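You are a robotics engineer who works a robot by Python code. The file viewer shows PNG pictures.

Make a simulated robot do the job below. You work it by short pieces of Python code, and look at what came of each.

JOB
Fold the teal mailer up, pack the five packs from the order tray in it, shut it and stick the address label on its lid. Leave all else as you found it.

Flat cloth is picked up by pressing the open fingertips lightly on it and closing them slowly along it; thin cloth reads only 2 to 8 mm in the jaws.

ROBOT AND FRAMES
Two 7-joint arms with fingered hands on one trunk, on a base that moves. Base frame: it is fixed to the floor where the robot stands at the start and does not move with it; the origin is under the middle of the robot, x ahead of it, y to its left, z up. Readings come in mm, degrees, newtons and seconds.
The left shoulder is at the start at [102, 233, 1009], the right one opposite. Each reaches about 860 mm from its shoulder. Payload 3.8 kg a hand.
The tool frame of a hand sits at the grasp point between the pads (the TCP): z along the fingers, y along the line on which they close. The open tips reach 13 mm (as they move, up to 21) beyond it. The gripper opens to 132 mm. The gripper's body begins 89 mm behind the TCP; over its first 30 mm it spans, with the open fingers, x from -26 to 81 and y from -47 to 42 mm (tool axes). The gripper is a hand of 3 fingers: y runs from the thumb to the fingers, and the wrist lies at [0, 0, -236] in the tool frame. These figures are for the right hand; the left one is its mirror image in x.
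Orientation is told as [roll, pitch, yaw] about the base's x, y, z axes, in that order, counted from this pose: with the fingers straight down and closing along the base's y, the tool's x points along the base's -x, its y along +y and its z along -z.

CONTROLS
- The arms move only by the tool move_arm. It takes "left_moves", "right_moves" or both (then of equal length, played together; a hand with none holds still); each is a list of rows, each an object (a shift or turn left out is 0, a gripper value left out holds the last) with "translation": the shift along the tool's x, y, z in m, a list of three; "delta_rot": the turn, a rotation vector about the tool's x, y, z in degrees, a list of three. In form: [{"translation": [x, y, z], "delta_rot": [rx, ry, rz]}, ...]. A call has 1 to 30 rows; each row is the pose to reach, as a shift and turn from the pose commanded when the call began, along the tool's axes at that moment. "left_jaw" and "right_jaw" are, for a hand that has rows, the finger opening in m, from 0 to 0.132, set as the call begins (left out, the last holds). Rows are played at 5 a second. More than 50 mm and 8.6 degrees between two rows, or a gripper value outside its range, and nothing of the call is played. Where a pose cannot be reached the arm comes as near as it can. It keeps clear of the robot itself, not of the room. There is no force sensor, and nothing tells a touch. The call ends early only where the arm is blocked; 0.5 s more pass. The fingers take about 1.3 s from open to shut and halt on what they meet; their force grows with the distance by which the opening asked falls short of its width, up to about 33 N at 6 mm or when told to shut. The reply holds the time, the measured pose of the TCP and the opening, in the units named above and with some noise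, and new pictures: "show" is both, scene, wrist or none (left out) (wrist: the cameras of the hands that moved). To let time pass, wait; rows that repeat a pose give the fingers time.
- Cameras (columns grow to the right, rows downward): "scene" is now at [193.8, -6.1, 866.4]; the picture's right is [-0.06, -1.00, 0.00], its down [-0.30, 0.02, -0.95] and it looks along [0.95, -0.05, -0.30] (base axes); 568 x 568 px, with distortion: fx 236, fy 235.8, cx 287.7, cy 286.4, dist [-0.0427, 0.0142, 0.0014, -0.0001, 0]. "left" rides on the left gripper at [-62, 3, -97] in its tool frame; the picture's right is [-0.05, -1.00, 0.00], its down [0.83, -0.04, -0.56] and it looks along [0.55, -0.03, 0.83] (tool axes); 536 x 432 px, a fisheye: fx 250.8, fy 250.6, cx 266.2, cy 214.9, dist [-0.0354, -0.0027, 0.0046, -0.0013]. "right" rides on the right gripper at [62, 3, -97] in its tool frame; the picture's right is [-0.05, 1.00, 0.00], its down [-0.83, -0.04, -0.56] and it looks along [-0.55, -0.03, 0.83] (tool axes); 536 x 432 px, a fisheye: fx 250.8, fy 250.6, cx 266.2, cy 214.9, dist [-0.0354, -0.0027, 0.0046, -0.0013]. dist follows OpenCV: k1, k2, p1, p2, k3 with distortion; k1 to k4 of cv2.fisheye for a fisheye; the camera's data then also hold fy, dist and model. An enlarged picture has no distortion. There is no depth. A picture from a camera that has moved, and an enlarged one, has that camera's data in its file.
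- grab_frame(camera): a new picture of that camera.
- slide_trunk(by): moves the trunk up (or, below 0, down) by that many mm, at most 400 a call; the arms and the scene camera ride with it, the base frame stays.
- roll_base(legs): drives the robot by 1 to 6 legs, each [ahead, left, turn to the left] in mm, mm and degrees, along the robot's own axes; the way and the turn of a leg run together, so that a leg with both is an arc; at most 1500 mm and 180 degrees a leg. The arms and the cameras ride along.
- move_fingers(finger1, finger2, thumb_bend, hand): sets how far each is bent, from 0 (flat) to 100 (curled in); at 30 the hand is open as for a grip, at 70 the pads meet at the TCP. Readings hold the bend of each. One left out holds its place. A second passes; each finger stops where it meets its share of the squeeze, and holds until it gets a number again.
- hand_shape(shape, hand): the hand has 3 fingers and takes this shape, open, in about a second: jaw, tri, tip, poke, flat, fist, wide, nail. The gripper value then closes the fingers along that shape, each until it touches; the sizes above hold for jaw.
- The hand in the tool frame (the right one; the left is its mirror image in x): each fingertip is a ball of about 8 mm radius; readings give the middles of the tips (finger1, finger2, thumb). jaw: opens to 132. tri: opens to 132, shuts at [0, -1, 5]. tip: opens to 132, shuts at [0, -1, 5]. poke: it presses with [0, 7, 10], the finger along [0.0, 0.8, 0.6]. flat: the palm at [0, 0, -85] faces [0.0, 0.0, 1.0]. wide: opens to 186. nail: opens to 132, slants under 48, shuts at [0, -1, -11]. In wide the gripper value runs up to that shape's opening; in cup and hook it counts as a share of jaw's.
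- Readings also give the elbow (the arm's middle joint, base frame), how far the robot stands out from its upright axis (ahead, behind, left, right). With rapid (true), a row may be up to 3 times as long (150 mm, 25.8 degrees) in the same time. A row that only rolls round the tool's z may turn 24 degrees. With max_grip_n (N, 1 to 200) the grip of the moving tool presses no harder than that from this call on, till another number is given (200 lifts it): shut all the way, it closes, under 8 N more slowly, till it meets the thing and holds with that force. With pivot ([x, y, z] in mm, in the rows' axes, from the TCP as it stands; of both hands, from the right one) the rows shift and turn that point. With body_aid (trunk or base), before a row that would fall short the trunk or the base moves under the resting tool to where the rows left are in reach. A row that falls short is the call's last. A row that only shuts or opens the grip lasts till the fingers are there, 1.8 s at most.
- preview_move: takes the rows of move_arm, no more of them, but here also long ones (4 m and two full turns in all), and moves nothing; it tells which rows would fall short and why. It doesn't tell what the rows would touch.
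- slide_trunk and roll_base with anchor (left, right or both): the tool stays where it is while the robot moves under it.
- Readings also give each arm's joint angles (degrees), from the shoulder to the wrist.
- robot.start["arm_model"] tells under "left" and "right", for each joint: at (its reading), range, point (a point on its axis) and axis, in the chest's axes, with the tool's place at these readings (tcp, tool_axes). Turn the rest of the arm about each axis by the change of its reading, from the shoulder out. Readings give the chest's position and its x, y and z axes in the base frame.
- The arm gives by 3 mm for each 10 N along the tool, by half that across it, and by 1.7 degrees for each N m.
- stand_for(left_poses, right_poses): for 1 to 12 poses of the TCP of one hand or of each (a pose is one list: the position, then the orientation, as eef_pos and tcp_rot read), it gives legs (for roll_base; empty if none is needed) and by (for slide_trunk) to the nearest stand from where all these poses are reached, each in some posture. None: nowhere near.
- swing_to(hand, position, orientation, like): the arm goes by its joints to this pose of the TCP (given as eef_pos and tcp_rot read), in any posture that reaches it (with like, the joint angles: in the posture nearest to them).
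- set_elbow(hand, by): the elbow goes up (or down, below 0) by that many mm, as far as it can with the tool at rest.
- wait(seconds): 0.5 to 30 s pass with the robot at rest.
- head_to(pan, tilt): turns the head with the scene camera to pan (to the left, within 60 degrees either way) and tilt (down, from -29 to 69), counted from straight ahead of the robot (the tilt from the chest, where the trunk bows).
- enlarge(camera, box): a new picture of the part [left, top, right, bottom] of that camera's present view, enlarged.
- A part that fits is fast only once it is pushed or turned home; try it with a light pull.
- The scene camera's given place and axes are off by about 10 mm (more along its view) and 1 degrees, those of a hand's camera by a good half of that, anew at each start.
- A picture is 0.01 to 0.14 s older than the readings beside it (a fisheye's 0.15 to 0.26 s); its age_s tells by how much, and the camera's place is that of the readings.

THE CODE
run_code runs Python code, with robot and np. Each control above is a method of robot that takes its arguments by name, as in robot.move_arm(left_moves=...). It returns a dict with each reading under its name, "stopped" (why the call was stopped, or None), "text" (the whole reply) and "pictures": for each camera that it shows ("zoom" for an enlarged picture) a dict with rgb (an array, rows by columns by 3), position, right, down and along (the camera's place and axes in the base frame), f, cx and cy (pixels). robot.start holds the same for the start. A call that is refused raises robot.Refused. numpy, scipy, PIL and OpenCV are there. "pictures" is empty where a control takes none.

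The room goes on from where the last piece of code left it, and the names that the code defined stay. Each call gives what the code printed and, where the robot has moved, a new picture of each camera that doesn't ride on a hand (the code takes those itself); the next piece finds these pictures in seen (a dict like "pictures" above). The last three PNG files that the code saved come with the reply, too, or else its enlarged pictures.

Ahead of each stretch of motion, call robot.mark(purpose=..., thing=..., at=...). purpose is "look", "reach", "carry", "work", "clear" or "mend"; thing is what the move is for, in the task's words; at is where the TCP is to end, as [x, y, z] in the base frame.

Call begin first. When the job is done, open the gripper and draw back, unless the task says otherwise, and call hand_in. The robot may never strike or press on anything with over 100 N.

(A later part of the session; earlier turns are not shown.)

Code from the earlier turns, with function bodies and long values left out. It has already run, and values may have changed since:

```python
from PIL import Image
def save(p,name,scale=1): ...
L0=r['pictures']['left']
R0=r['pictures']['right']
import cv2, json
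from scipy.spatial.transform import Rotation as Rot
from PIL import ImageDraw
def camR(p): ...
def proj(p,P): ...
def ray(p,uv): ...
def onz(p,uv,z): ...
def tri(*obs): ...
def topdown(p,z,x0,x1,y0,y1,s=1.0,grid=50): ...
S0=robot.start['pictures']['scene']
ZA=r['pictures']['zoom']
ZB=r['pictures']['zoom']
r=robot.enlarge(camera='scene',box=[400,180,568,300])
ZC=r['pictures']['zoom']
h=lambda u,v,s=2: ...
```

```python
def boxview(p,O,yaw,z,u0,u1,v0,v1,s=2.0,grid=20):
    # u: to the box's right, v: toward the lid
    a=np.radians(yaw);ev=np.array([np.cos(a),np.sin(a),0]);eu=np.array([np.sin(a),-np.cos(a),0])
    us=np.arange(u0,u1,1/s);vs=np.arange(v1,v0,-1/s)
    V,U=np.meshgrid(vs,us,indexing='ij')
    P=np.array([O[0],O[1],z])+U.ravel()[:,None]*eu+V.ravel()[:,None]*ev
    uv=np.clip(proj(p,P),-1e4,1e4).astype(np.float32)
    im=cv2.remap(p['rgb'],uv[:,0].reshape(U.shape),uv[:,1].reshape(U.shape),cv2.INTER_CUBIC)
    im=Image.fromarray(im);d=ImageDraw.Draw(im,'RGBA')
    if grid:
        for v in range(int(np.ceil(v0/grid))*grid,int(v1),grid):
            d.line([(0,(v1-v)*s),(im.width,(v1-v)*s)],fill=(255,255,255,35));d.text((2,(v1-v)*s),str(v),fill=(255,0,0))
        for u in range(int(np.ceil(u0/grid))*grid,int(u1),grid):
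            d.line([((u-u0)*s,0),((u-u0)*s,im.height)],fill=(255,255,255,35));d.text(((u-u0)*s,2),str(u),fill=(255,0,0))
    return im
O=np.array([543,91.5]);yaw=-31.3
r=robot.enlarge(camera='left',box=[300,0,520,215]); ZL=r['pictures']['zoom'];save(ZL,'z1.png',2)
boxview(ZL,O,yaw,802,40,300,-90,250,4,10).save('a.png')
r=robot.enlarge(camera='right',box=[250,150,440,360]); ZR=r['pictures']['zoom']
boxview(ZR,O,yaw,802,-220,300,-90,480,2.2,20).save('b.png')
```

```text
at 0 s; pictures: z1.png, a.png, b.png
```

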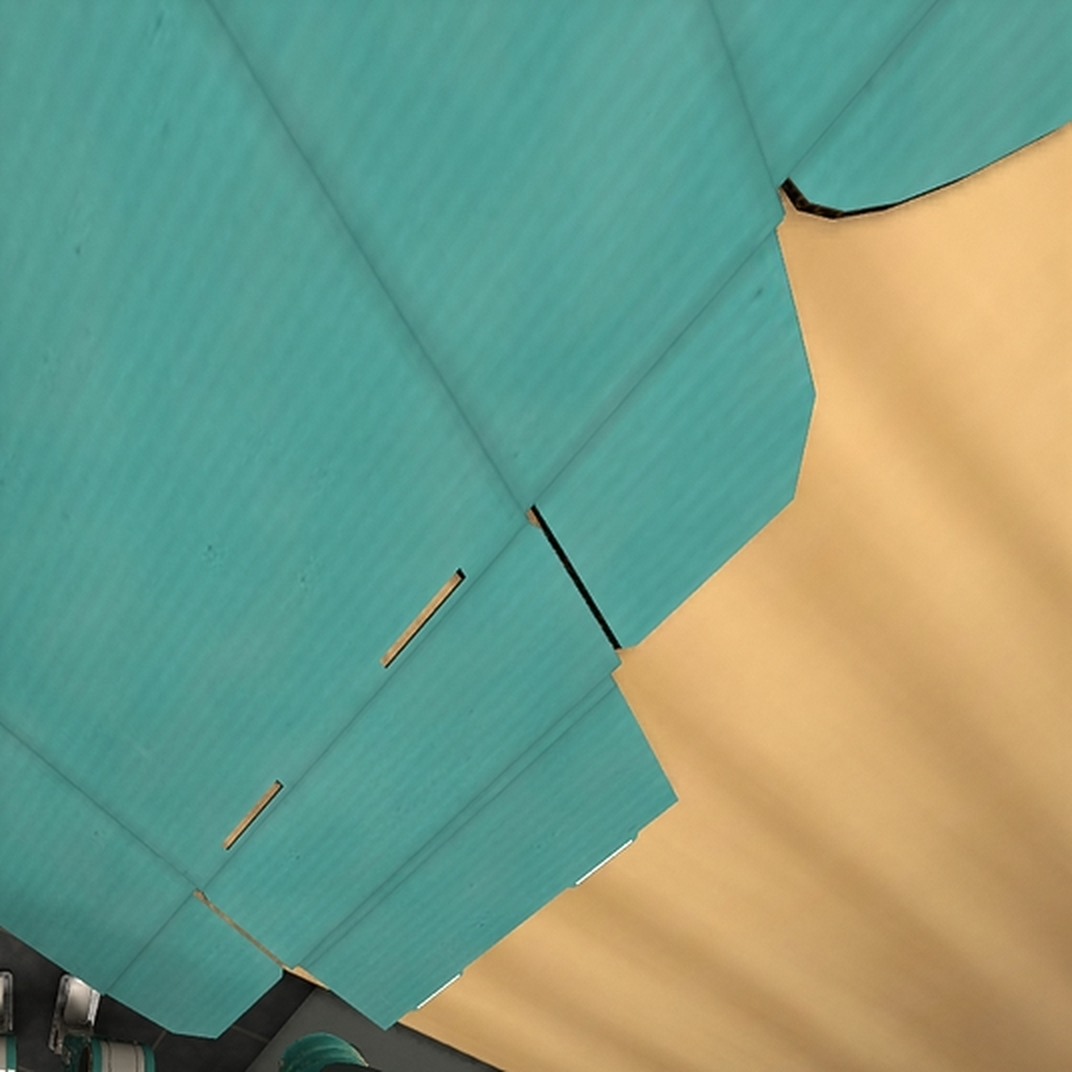

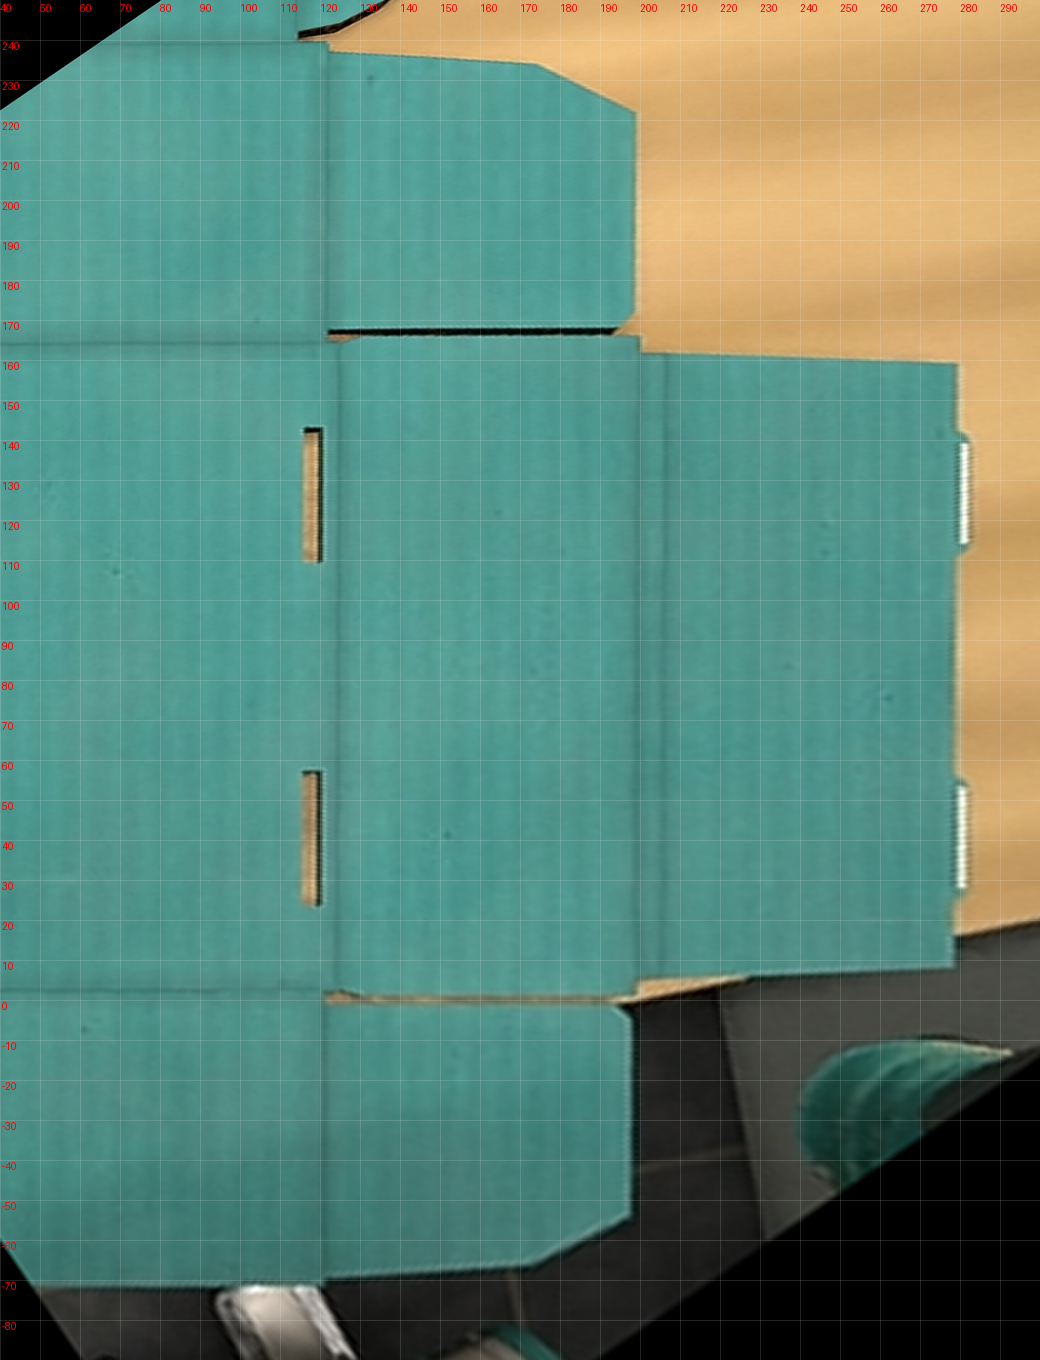

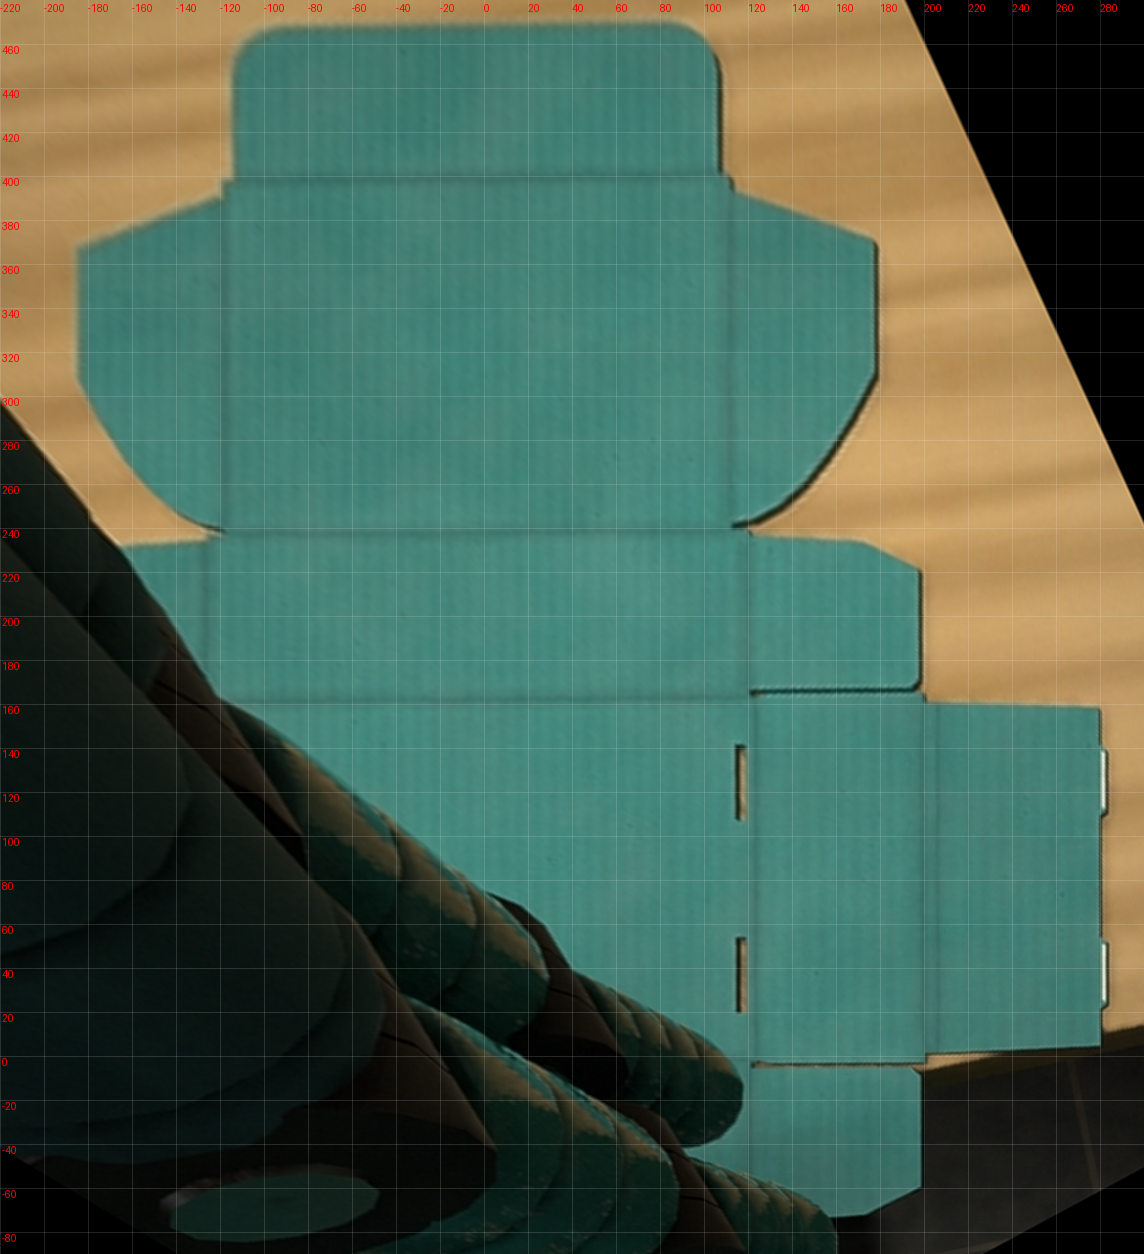

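```python
r=robot.enlarge(camera='scene',box=[90,0,290,140]); ZH=r['pictures']['zoom'];save(ZH,'z1.png',2)
r=robot.enlarge(camera='scene',box=[235,70,290,130]); ZH2=r['pictures']['zoom'];save(ZH2,'z2.png',1.5)
r=robot.enlarge(camera='right',box=[100,240,240,360]); ZT=r['pictures']['zoom'];save(ZT,'z3.png',2)
```

```text
at 0 s; pictures: z1.png, z2.png, z3.png
```

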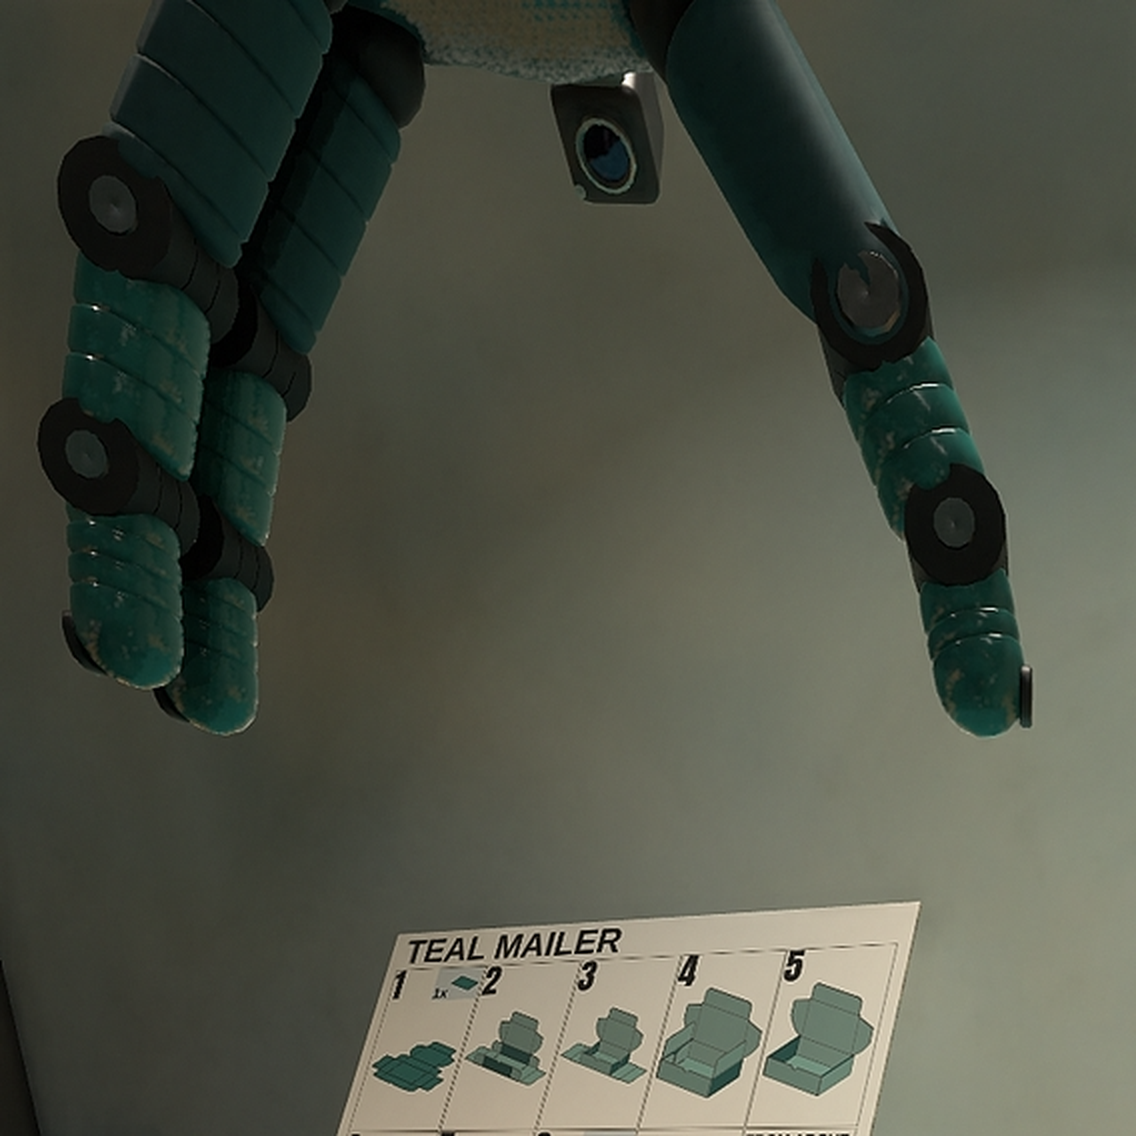

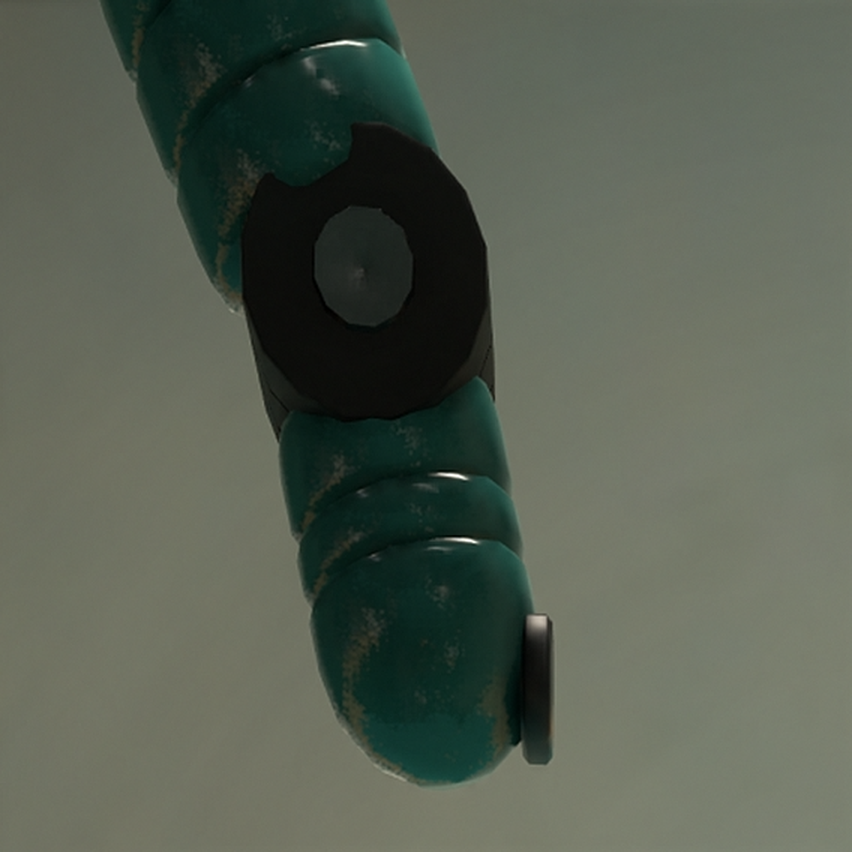

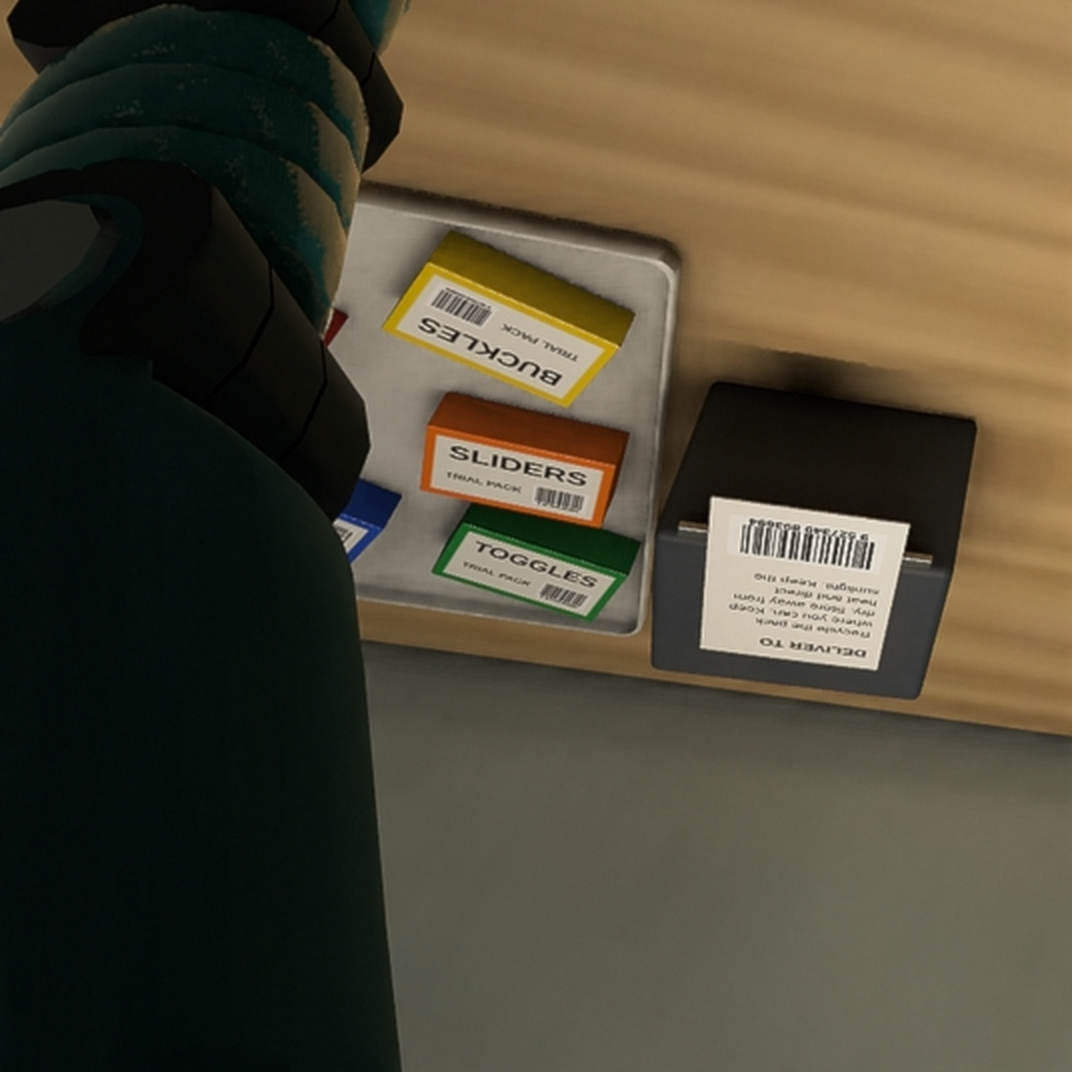

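```python
print('left table leg',onz(S0,[(53,548)],0))
print('table legs',onz(S0,[(86,484),(192,378),(495,447)],0))
for z in (700,750,800):
    print(z,onz(R0,[h(1015,470),h(1068,510),h(1068,380)],z).round(), onz(L0,[h(22,270),h(50,480),h(135,670),h(165,712)],z).round())
print('main table corners',onz(R0,[h(1035,510),h(75,238)],799).round())
r=robot.enlarge(camera='left',box=[0,80,200,400]); save(r['pictures']['zoom'],'z1.png',1.5)
r=robot.enlarge(camera='right',box=[400,80,536,300]); save(r['pictures']['zoom'],'z2.png',1.5)
r=robot.enlarge(camera='left',box=[200,120,420,380]); save(r['pictures']['zoom'],'z3.png',1.5)
```

```text
left table leg [[613.34943403 608.78382481   0.        ]]
table legs [[ 7.64879569e+02  6.41631920e+02  1.13686838e-13]
 [ 1.28963209e+03  4.57798083e+02  0.00000000e+00]
 [ 8.09039044e+02 -8.50922331e+02  0.00000000e+00]]
700 [[ 691.  706.  700.]
 [ 886. 1214.  700.]
 [ 487.  786.  700.]] [[ 493.  706.  700.]
 [ 156.  850.  700.]
 [-528. 1093.  700.]
 [-841. 1185.  700.]]
750 [[ 643.  607.  750.]
 [ 816. 1060.  750.]
 [ 461.  679.  750.]] [[ 500.  623.  750.]
 [ 208.  747.  750.]
 [-384.  958.  750.]
 [-655. 1038.  750.]]
800 [[594. 508. 800.]
 [747. 906. 800.]
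 [434. 571. 800.]] [[ 506.  540.  800.]
 [ 260.  645.  800.]
 [-239.  823.  800.]
 [-468.  890.  800.]]
main table corners [[ 709.  694.  799.]
 [ 223. -681.  799.]]
at 0 s; pictures: z1.png, z2.png, z3.png
```

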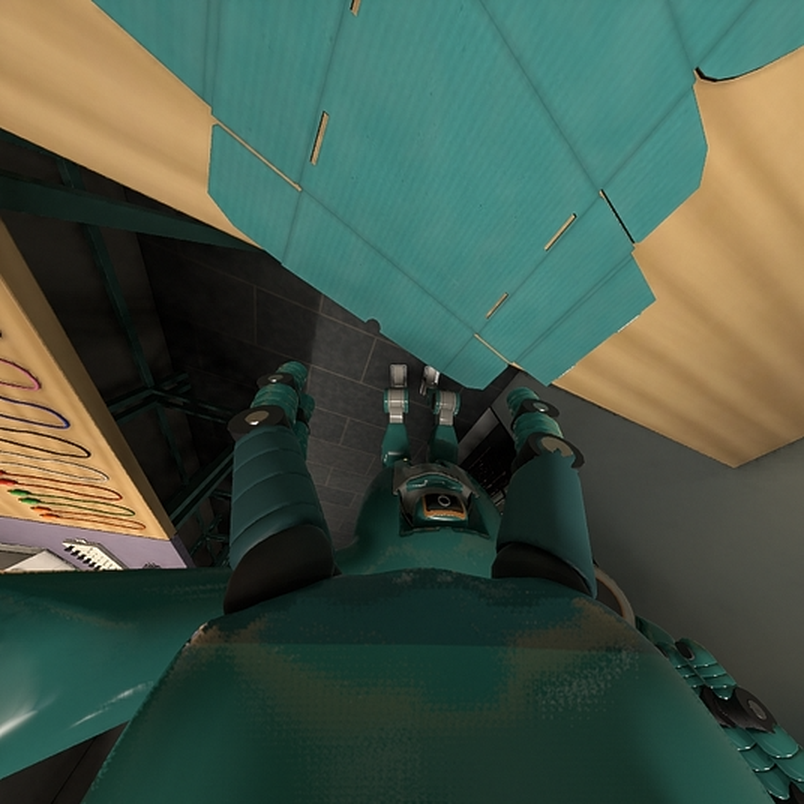

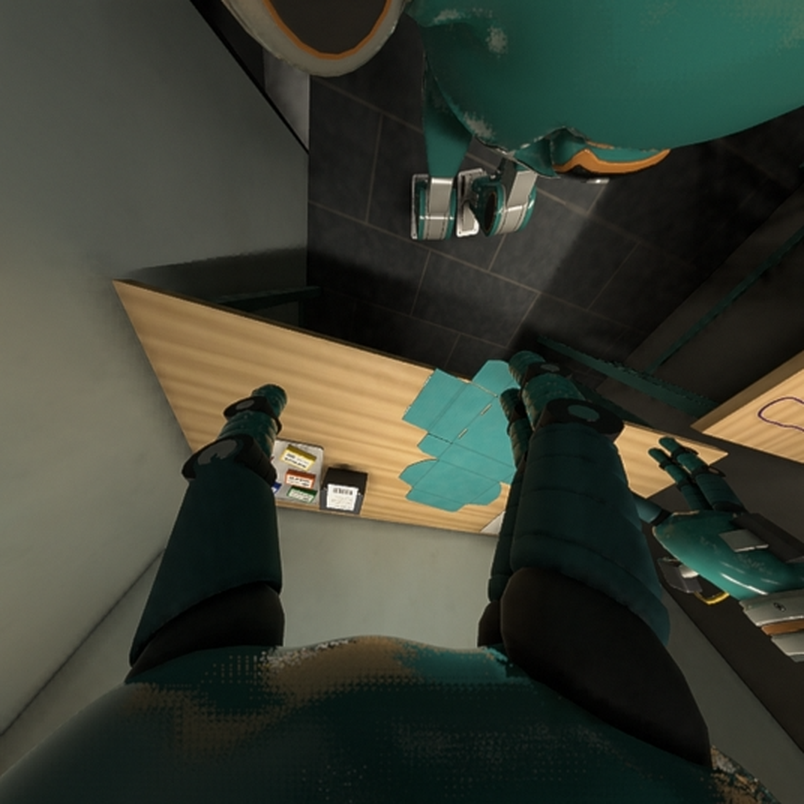

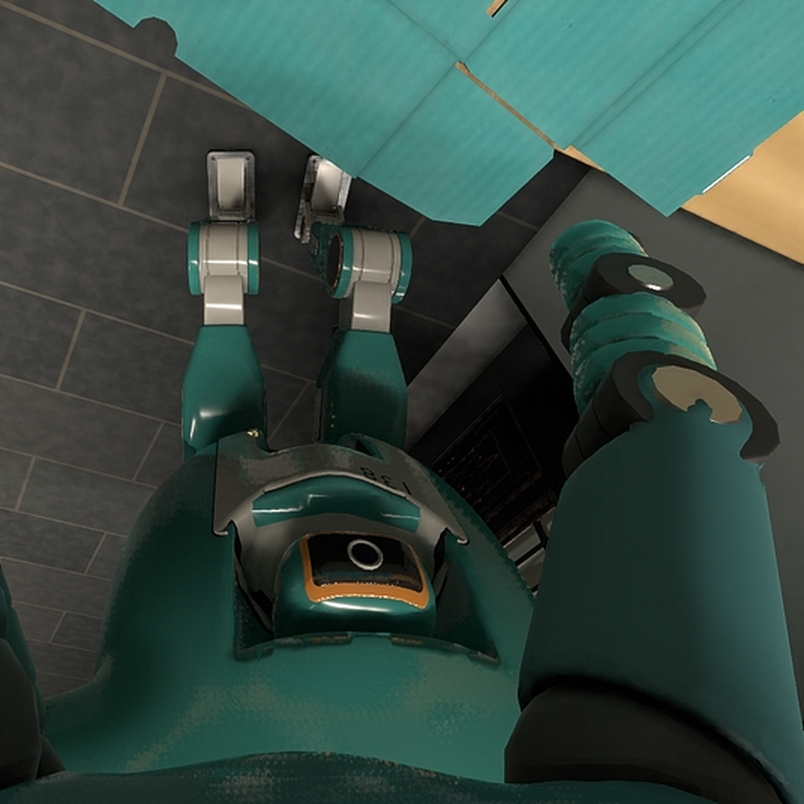

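```python
robot.mark(purpose='reach',thing='teal mailer',at=[478,87,1150])
r=robot.slide_trunk(by=175); print(r['text']); ST=r
```

```text
t: 2.7
left_eef_pos: [480.5, 87.8, 1145.5]
left_tcp_rot: [0.1, 0.2, 0.0]
left_grip_width: 131.9
left_shape: jaw
left_bend: [30.0, 30.0, 30.0]
left_fingertips: [[-11.5, 74.2, 5.1], [12.2, 74.2, 5.9], [-0.1, -75.6, 3.7]]
left_joint angles: [105.1, 43.8, -57.6, 82.2, -79.7, 110.6, -25.4]
left_elbow: [334.0, 324.7, 1274.6]
right_eef_pos: [304.6, -216.3, 1239.8]
right_tcp_rot: [-0.1, 0.2, 0.0]
right_grip_width: 131.9
right_shape: jaw
right_bend: [30.0, 30.0, 30.0]
right_fingertips: [[12.2, 74.5, 5.7], [-12.4, 74.1, 4.7], [0.2, -74.7, 4.6]]
right_joint angles: [2.0, 147.2, 38.7, 105.7, -30.0, 90.4, 131.4]
right_elbow: [70.0, -400.4, 1449.6]
trunk travel left (down, up): [-475.0, 7.0]
robot x, y, heading: [1.4, 0.6, 0.2]
stands out: [567.0, 280.0, 398.0, 479.0]
chest position: [-8.4, 0.7, 1178.3]
chest axes: [[0.9869, 0.0, -0.1611], [0.0, 1.0, 0.0], [0.1611, 0.0, 0.9869]]
head pan, tilt: [-3.2, 17.6]
at 3 s; pictures: scene
```

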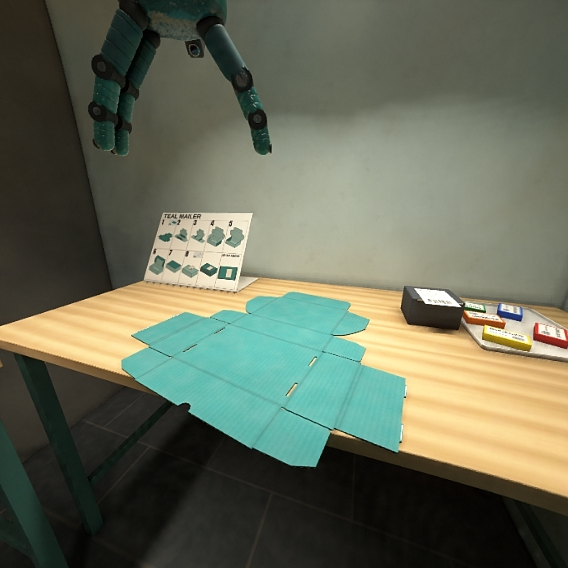

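```python
from scipy.optimize import least_squares
S1=seen['scene']; print({k:v for k,v in S1.items() if k!='rgb'})
AM=robot.start['arm_model']
R0T=np.diag([-1.,1,-1])
def rpy2R(rpy): return Rot.from_euler('xyz',rpy,degrees=True).as_matrix()@R0T
def R2rpy(R): return Rot.from_matrix(R@R0T.T).as_euler('xyz',degrees=True)
def rod(a,t):
    K=np.array([[0,-a[2],a[1]],[a[2],0,-a[0]],[-a[1],a[0],0]]);return np.eye(3)+np.sin(t)*K+(1-np.cos(t))*K@K
MD={s:dict(at=np.array(AM[s]['at']),pt=np.array(AM[s]['point']),ax=np.array([np.array(a)/np.linalg.norm(a) for a in AM[s]['axis']]),tcp=np.array(AM[s]['tcp']),T=np.array(AM[s]['tool_axes']).T,rg=np.array(AM[s]['range'])) for s in AM}
def fkc(s,q,full=False):
    m=MD[s];R=np.eye(3);t=np.zeros(3);pts=[];axs=[]
    for i in range(7):
        pts.append(R@m['pt'][i]+t);axs.append(R@m['ax'][i])
        Ri=rod(m['ax'][i],np.radians(q[i]-m['at'][i]));t=R@(m['pt'][i]-Ri@m['pt'][i])+t;R=R@Ri
    if full: return R@m['tcp']+t,R@m['T'],np.array(pts),np.array(axs)
    return R@m['tcp']+t,R@m['T']
def chest(st): return np.array(st['chest position']),np.array(st['chest axes']).T
def fk(s,q,ch):
    p,R,pts,_=fkc(s,q,True);return ch[0]+ch[1]@p,ch[1]@R,ch[0]+pts@ch[1].T
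for s in ('left','right'):
    p,R,pts=fk(s,ST[s+'_joint angles'],chest(ST));print(p.round(1),R2rpy(R).round(1));print(pts.round())
r=robot.grab_frame(camera='left'); L1=r['pictures']['left']
r=robot.grab_frame(camera='right'); R1=r['pictures']['right']
boxview(S1,O,yaw,802,-420,700,-120,620,1.2,50).save('a.png')
r=robot.enlarge(camera='scene',box=[390,260,568,380]); ZT1=r['pictures']['zoom'];save(ZT1,'z1.png',2)
```

```text
{'position': array([ 216.8,   -6.1, 1072.7]), 'right': array([-5.620e-02, -9.984e-01,  1.000e-04]), 'down': array([-0.3034,  0.017 , -0.9527]), 'along': array([ 0.9512, -0.0536, -0.3038]), 'f': 236.0, 'cx': 287.7, 'cy': 286.4, 'fy': 235.8, 'dist': array([-0.0427,  0.0142,  0.0014, -0.0001,  0.    ]), 'model': 'radial', 'age_s': 0.042}
[ 480.6   87.7 1146.4] [ 0.1  0.2 -0. ]
[[  11.  175. 1175.]
 [  35.  236. 1196.]
 [ 123.  271. 1217.]
 [ 336.  325. 1274.]
 [ 400.  259. 1312.]
 [ 481.   87. 1383.]
 [ 481.   87. 1328.]]
[ 305.  -216.4 1240.5] [-0.1  0.2 -0.1]
[[  11. -173. 1175.]
 [  12. -242. 1175.]
 [  23. -295. 1256.]
 [  73. -401. 1450.]
 [ 154. -349. 1476.]
 [ 306. -216. 1477.]
 [ 306. -216. 1422.]]
at 3 s; pictures: a.png, z1.png
```

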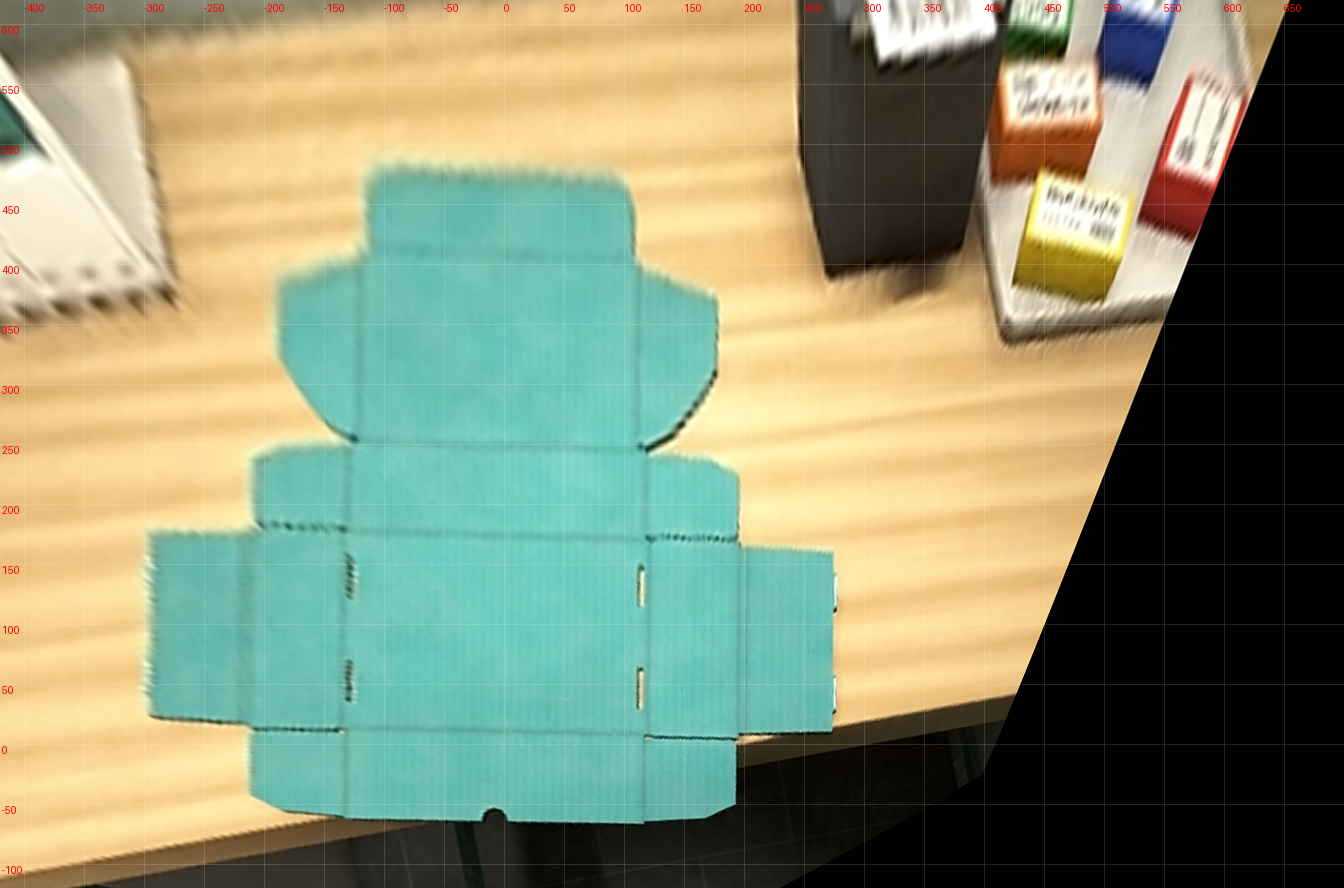

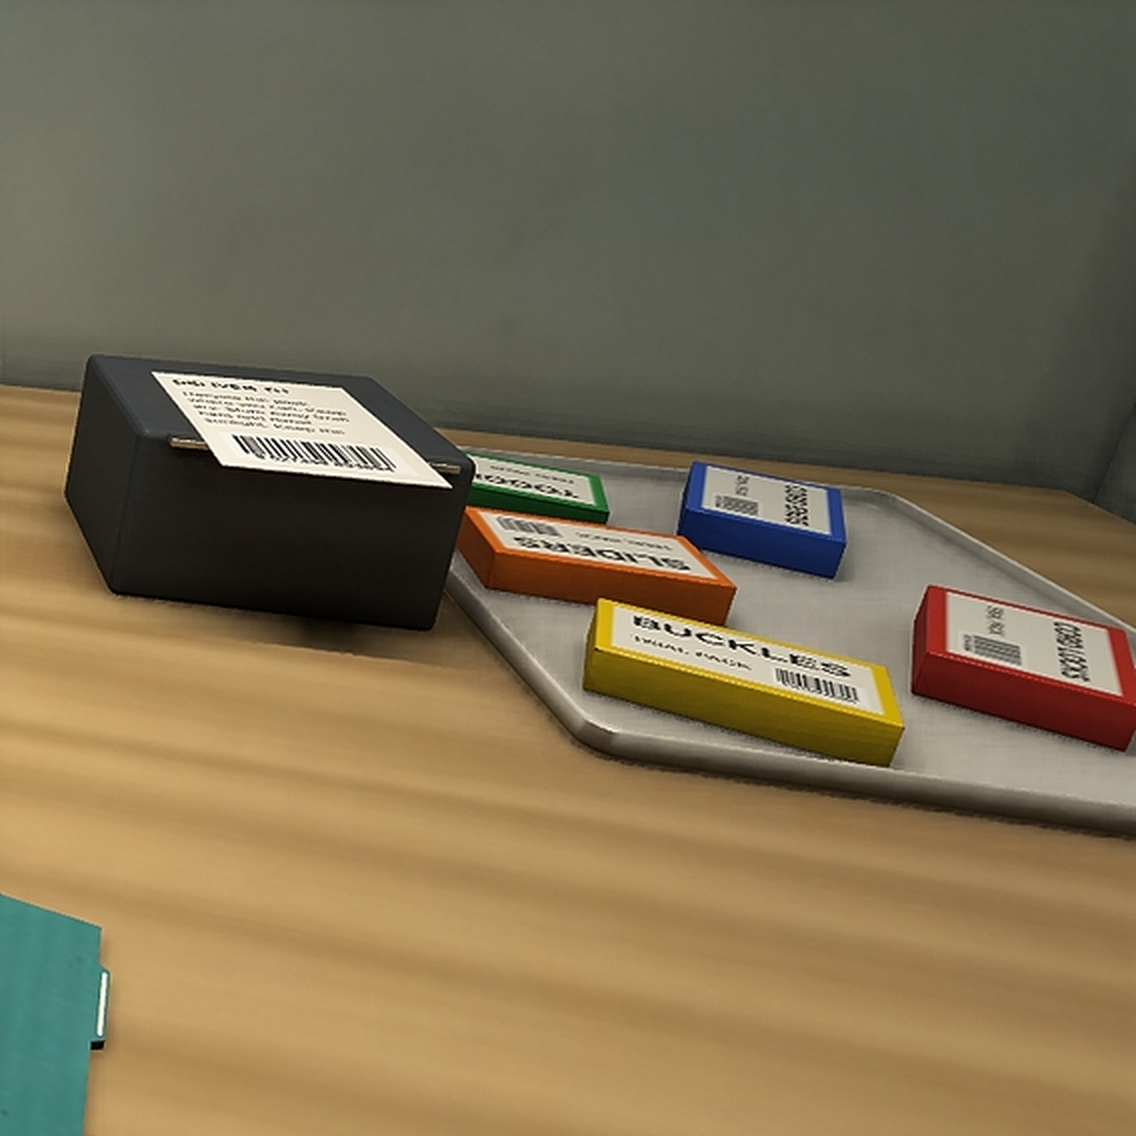

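```python
def onplane(p,uv,P0,n):
    d=ray(p,uv);o=np.asarray(p['position'],float);n=np.asarray(n,float)
    return o+d*(((np.asarray(P0)-o)@n)/(d@n))[:,None]
T0=np.array([478.2,87,973.9])
for nm,uv,X in [('fPIP',(112,204),455),('fDIP',(87,459),456),('ftip',(125,635),466),('f2tip',(208,680),490),('f2MCP',(375,60),490),('tPIP',(868,292),467),('tDIP',(954,522),468),('ttip',(976,682),478),('tnail',(1026,726),478),('tMCP',(680,0),478),('cam',(604,152),538)]:
    P=onplane(ZH,[h(*uv)],[X,0,0],[1,0,0])[0];print(nm,((P-T0)@R0T).round(1))
r=robot.enlarge(camera='scene',box=[70,0,290,170]); ZH3=r['pictures']['zoom'];save(ZH3,'z1.png',2)
save(R1,'r.png',2)
```

```text
fPIP [ 23.2  45.7 -40.5]
fDIP [22.2 57.3 -9.2]
ftip [12.2 62.5 10.8]
f2tip [-11.8  62.7   9.1]
f2MCP [-11.8  16.9 -80.8]
tPIP [ 11.2 -66.3 -39.9]
tDIP [ 10.2 -79.2  -9.4]
ttip [  0.2 -81.8  10.8]
tnail [  0.2 -90.9  17.6]
tMCP [  0.2 -37.2 -82.3]
cam [-59.8  -7.9 -98.9]
at 3 s; pictures: z1.png, r.png
```

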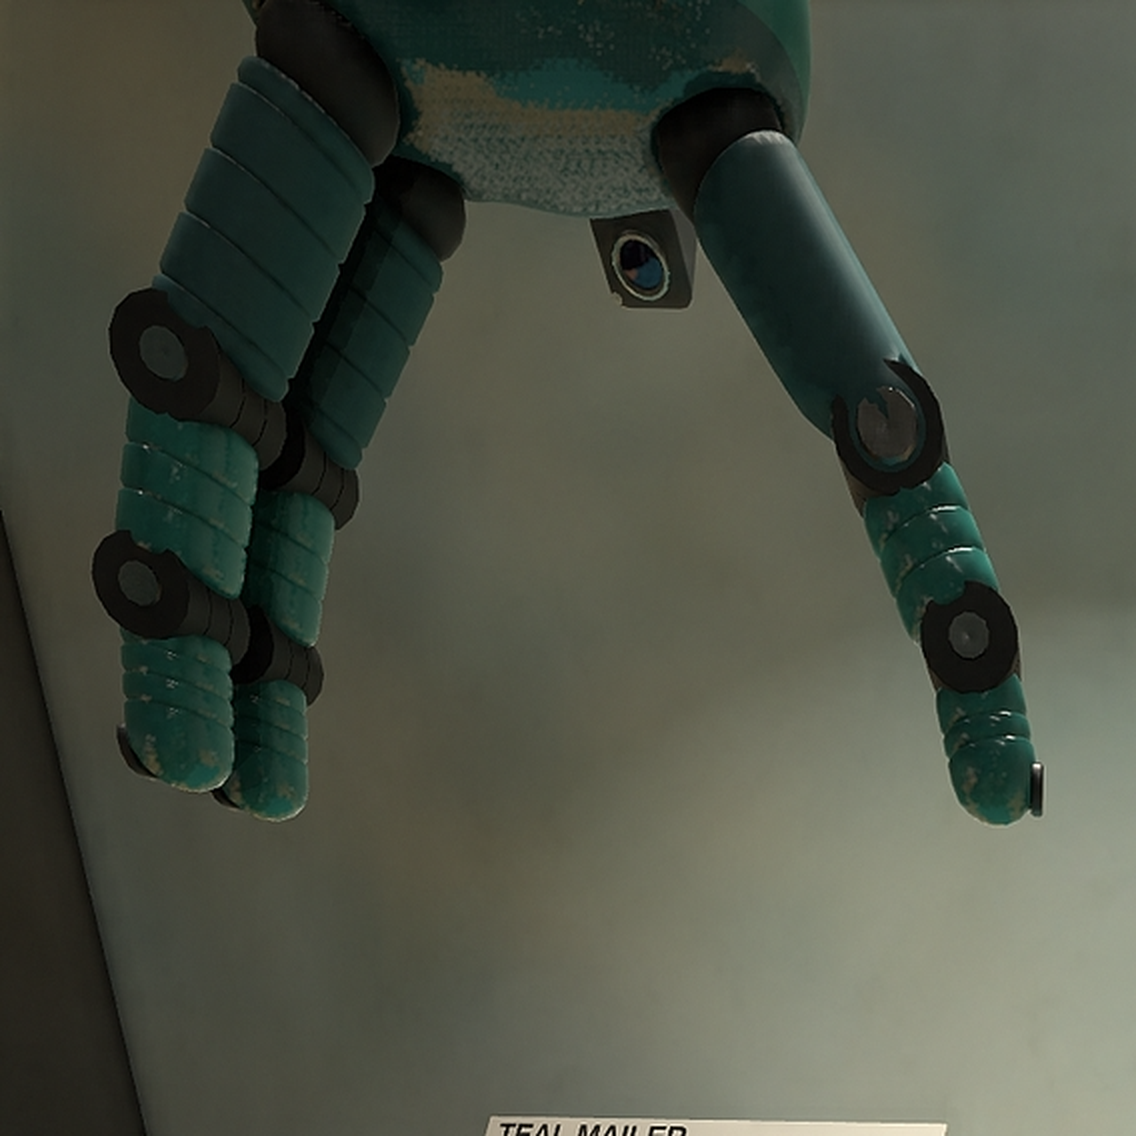

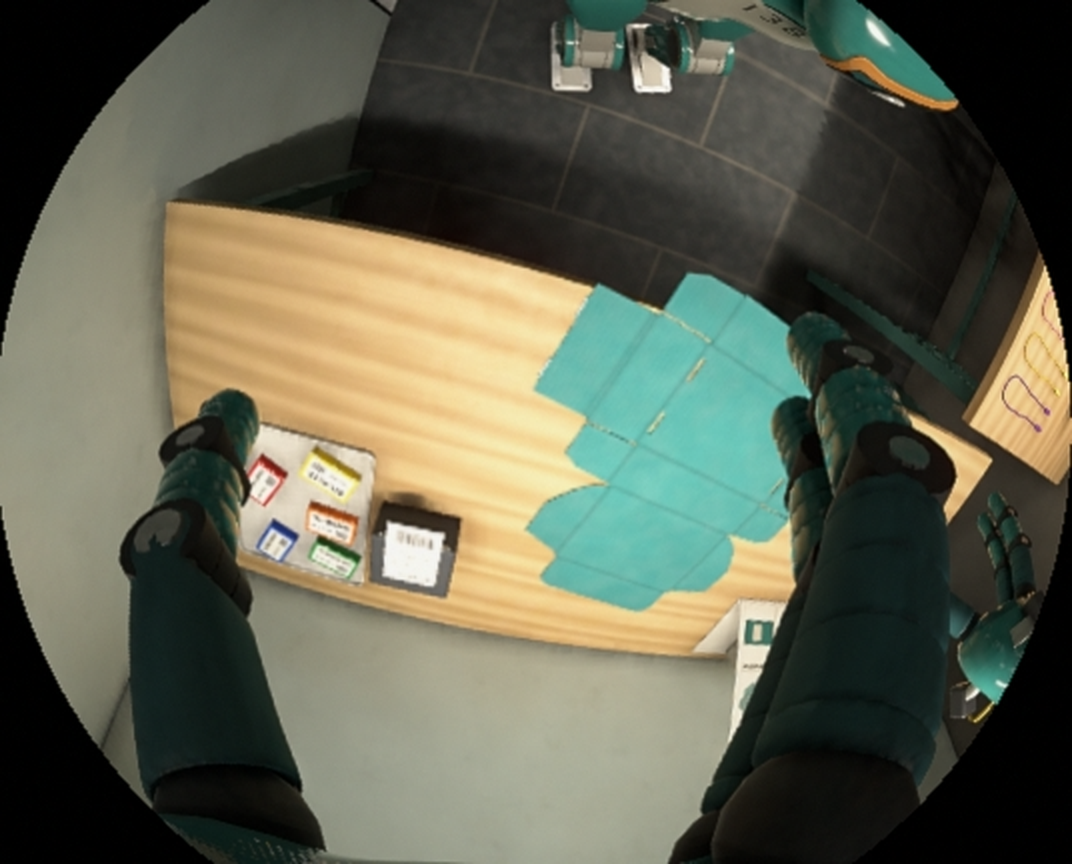

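```python
def nrm(a): a=np.asarray(a,float);return a/np.linalg.norm(a)
def Rzy(z,y):
    z=nrm(z);y=np.asarray(y,float);y=nrm(y-z*(y@z));return np.stack([np.cross(y,z),y,z],1)
def ik(s,p,R,ch,q0,iters=80):
    m=MD[s];pc=ch[1].T@(p-ch[0]);Rc=ch[1].T@R;q=np.array(q0,float);lo=m['rg'][:,0];hi=m['rg'][:,1];mid=(lo+hi)/2;hw=(hi-lo)/2
    for it in range(iters):
        P,Rr,pts,axs=fkc(s,q,True)
        e=np.r_[(pc-P)/300,Rot.from_matrix(Rc@Rr.T).as_rotvec()]
        J=np.vstack([np.cross(axs,P-pts).T/300,axs.T])
        Ji=J.T@np.linalg.inv(J@J.T+1e-3*np.eye(6))
        x=(q-mid)/hw; g=-0.3*x**7
        dq=Ji@e+(np.eye(7)-Ji@J)@g*(it<iters-10)
        n=np.abs(dq).max()
        if n>0.3:dq*=0.3/n
        q=np.clip(q+np.degrees(dq),lo,hi)
    P,Rr=fkc(s,q);err=np.linalg.norm(P-pc)+3*np.degrees(Rot.from_matrix(Rc@Rr.T).magnitude())
    return q,err,np.minimum(q-lo,hi-q).min()
def ikbest(s,p,R,ch):
    best=None
    for q0 in ([60,50,-50,80,-60,60,0],[60,50,-50,80,-60,60,120],[60,50,-50,80,-60,60,-120],[30,90,0,90,-30,60,0],[40,30,-30,90,60,-50,0]):
        q,e,mg=ik(s,p,R,ch,q0,50)
        sc=mg-10*max(e-1,0)
        if best is None or sc>best[3]:best=(q,e,mg,sc)
    return best[:3]
def frame(O,yaw,z):
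    a=np.radians(yaw);return np.array([O[0],O[1],z]),np.array([[np.sin(a),-np.cos(a),0],[np.cos(a),np.sin(a),0],[0,0,1]]).T
def zdir(down,az):
    # az: 0 = +v (ahead), 90 = -u (to the left)
    d,a=np.radians(down),np.radians(az);return np.array([-np.sin(a)*np.cos(d),np.cos(a)*np.cos(d),-np.sin(d)])
def test(nm,s,p,z,y,D=400,U=0):
    Bo,BR=frame((D,U),0,799);q,e,mg=ikbest(s,Bo+BR@np.array(p,float),BR@Rzy(z,y),chest(ST))
    _,_,pts=fk(s,q,chest(ST))
    print(f'{nm:22s}{s:6s} err {e:5.1f} margin {mg:5.1f}',q.round(),'elb',pts[3].round(),'wr',pts[5].round())
up=np.array([0,0,1.]);U_=np.array([1.,0,0]);V_=np.array([0,1.,0])
for sg in (1,-1):
    print('sg',sg)
    test('hold y=u','left',(-40,70,8),zdir(60,0),sg*U_)
    test('hold y=v','left',(-40,70,8),zdir(60,-90),sg*V_)
    test('hold diag','left',(-40,70,8),zdir(55,-45),sg*np.array([1,-1,0]))
    test('front lift y=up','right',(60,-55,-25),zdir(30,45),sg*up)
    test('front lift y=h','right',(60,-55,-25),zdir(30,45),sg*np.array([1,1,0]))
    test('lid nail','right',(200,250,60),zdir(45,55),sg*up)
    test('side nail','right',(230,81,60),zdir(45,90),sg*up)
    test('ears','right',(175,81,35),zdir(35,90),sg*V_)
    test('roll','right',(110,81,30),zdir(90,0),sg*U_)
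    test('roll top','right',(110,81,140),zdir(90,0),sg*U_)
    test('lid side','right',(110,162,170),zdir(10,90),sg*V_)
```

```text
sg 1
hold y=u              left   err   0.0 margin  31.8 [ 70.  34. -78. 108.  35. -83.   2.] elb [ 316.  333. 1059.] wr [ 352.   40. 1012.]
hold y=v              left   err   0.0 margin  43.5 [  67.   45.  -70.   91.  -90.   54. -129.] elb [ 297.  393. 1077.] wr [ 470.  158. 1012.]
hold diag             left   err   0.0 margin  33.7 [ 53.  44. -61. 110.  41. -59. -60.] elb [ 252.  409. 1016.] wr [ 374.  136. 1001.]
front lift y=up       right  err   0.0 margin  20.6 [ -16.   -2.  -10.  123. -141.   57.  128.] elb [ -97. -223.  871.] wr [ 200. -205.  892.]
front lift y=h        right  err   0.0 margin  20.2 [-10.  17. -21. 124.  34. -44.  60.] elb [ -74. -323.  873.] wr [ 200. -205.  892.]
lid nail              right  err   0.0 margin  55.4 [ 53.  41. -28.  65.  83. -60. -46.] elb [ 262. -401. 1024.] wr [ 554. -337. 1026.]
side nail             right  err   0.0 margin  58.1 [ 61.  70. -69.  84. -47.  57.  94.] elb [ 220. -497. 1132.] wr [ 481. -397. 1026.]
ears                  right  err   0.0 margin  38.3 [ 37.  44. -22.  78. 103. -77.  12.] elb [ 190. -437.  980.] wr [ 481. -369.  970.]
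roll                  right  err   0.0 margin  43.3 [ 87.  44. -87.  90. -94.  72. -25.] elb [ 335. -353. 1161.] wr [ 481. -110. 1065.]
roll top              right  err   0.0 margin  37.9 [100.  49. -88.  95. -82.  77. -25.] elb [ 330. -361. 1238.] wr [ 481. -110. 1175.]
lid side              right  err   0.0 margin  29.7 [ 51.  31.  -9.  59. 113. -85.   9.] elb [ 264. -359.  992.] wr [ 562. -343. 1010.]
sg -1
hold y=u              left   err   0.0 margin  28.4 [  92.   34. -103.  108. -136.   68.   20.] elb [ 351.  299. 1162.] wr [ 352.   40. 1012.]
hold y=v              left   err   0.0 margin  53.3 [ 65.  44. -66.  91. -93.  57.  51.] elb [ 291.  392. 1063.] wr [ 470.  158. 1012.]
hold diag             left   err   0.0 margin  34.7 [ 31.  20. -28. 109.  31. -80.  90.] elb [166. 325. 898.] wr [ 374.  136. 1001.]
front lift y=up       right  err   0.0 margin  20.5 [-15.  -1. -11. 123.  39. -56. 129.] elb [ -97. -228.  870.] wr [ 200. -205.  892.]
front lift y=h        right  err   0.0 margin  20.4 [ -13.    7.  -16.  124. -142.   50.   48.] elb [ -90. -275.  869.] wr [ 200. -205.  892.]
lid nail              right  err   0.0 margin  63.1 [ 67.  54. -65.  65. -65.  40. -50.] elb [ 280. -430. 1102.] wr [ 554. -337. 1026.]
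side nail             right  err   0.0 margin  53.8 [ 54.  68. -57.  83. -54.  61. -82.] elb [ 211. -497. 1107.] wr [ 481. -397. 1026.]
ears                  right  err   0.0 margin  62.3 [ 58.  63. -70.  79. -37.  53.  -5.] elb [ 233. -477. 1096.] wr [ 481. -369.  970.]
roll                  right  err   0.0 margin  36.1 [ 80.  43. -77.  90.  80. -79. -26.] elb [ 328. -359. 1128.] wr [ 481. -110. 1065.]
roll top              right  err   0.0 margin  33.4 [ 95.  49. -81.  95.  94. -82. -25.] elb [ 331. -365. 1217.] wr [ 481. -110. 1175.]
lid side              right  err   0.0 margin  47.3 [ 65.  50. -61.  60. -18.  68. -10.] elb [ 282. -418. 1084.] wr [ 562. -343. 1010.]
at 3 s; pictures: none, as the robot has not moved
```

```python
robot.mark(purpose='reach',thing='teal mailer',at=[659,123,1145])
r=robot.roll_base(legs=[[115,345,-31.5]]); print(r['text'])
r=robot.head_to(pan=0,tilt=38); ST=r; S2=r['pictures']['scene']; print({k:v for k,v in S2.items() if k!='rgb'})
```

```text
t: 6.6
left_eef_pos: [657.3, 123.4, 1146.4]
left_tcp_rot: [0.0, -0.1, -31.0]
left_grip_width: 131.9
left_shape: jaw
left_bend: [30.0, 30.0, 30.0]
left_fingertips: [[-11.5, 74.2, 5.1], [12.2, 74.2, 5.9], [-0.1, -75.6, 3.7]]
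left_joint angles: [105.2, 43.8, -57.6, 82.1, -79.8, 110.7, -25.5]
left_elbow: [651.7, 399.8, 1276.0]
right_eef_pos: [347.6, -46.7, 1239.9]
right_tcp_rot: [-0.2, 0.0, -31.1]
right_grip_width: 131.9
right_shape: jaw
right_bend: [30.0, 30.0, 30.0]
right_fingertips: [[12.2, 74.5, 5.7], [-12.4, 74.1, 4.7], [0.2, -74.7, 4.6]]
right_joint angles: [2.2, 147.2, 38.7, 105.7, -30.0, 90.4, 131.4]
right_elbow: [50.4, -87.5, 1451.2]
trunk travel left (down, up): [-474.0, 8.0]
robot x, y, heading: [202.9, 294.7, -31.3]
stands out: [567.0, 280.0, 398.0, 479.0]
chest position: [190.8, 300.5, 1177.5]
chest axes: [[0.8458, -0.5089, -0.1598], [0.5155, 0.8569, -0.0004], [0.1371, -0.0821, 0.9872]]
head pan, tilt: [-3.2, 17.6]
{'position': array([ 377. ,  188.2, 1036.1]), 'right': array([-0.5143, -0.8576,  0.    ]), 'down': array([-0.5274,  0.3162, -0.7886]), 'along': array([ 0.6763, -0.4055, -0.6149]), 'f': 236.0, 'cx': 287.7, 'cy': 286.4, 'fy': 235.8, 'dist': array([-0.0427,  0.0142,  0.0014, -0.0001,  0.    ]), 'model': 'radial', 'age_s': 0.031}
at 8 s; pictures: scene
```

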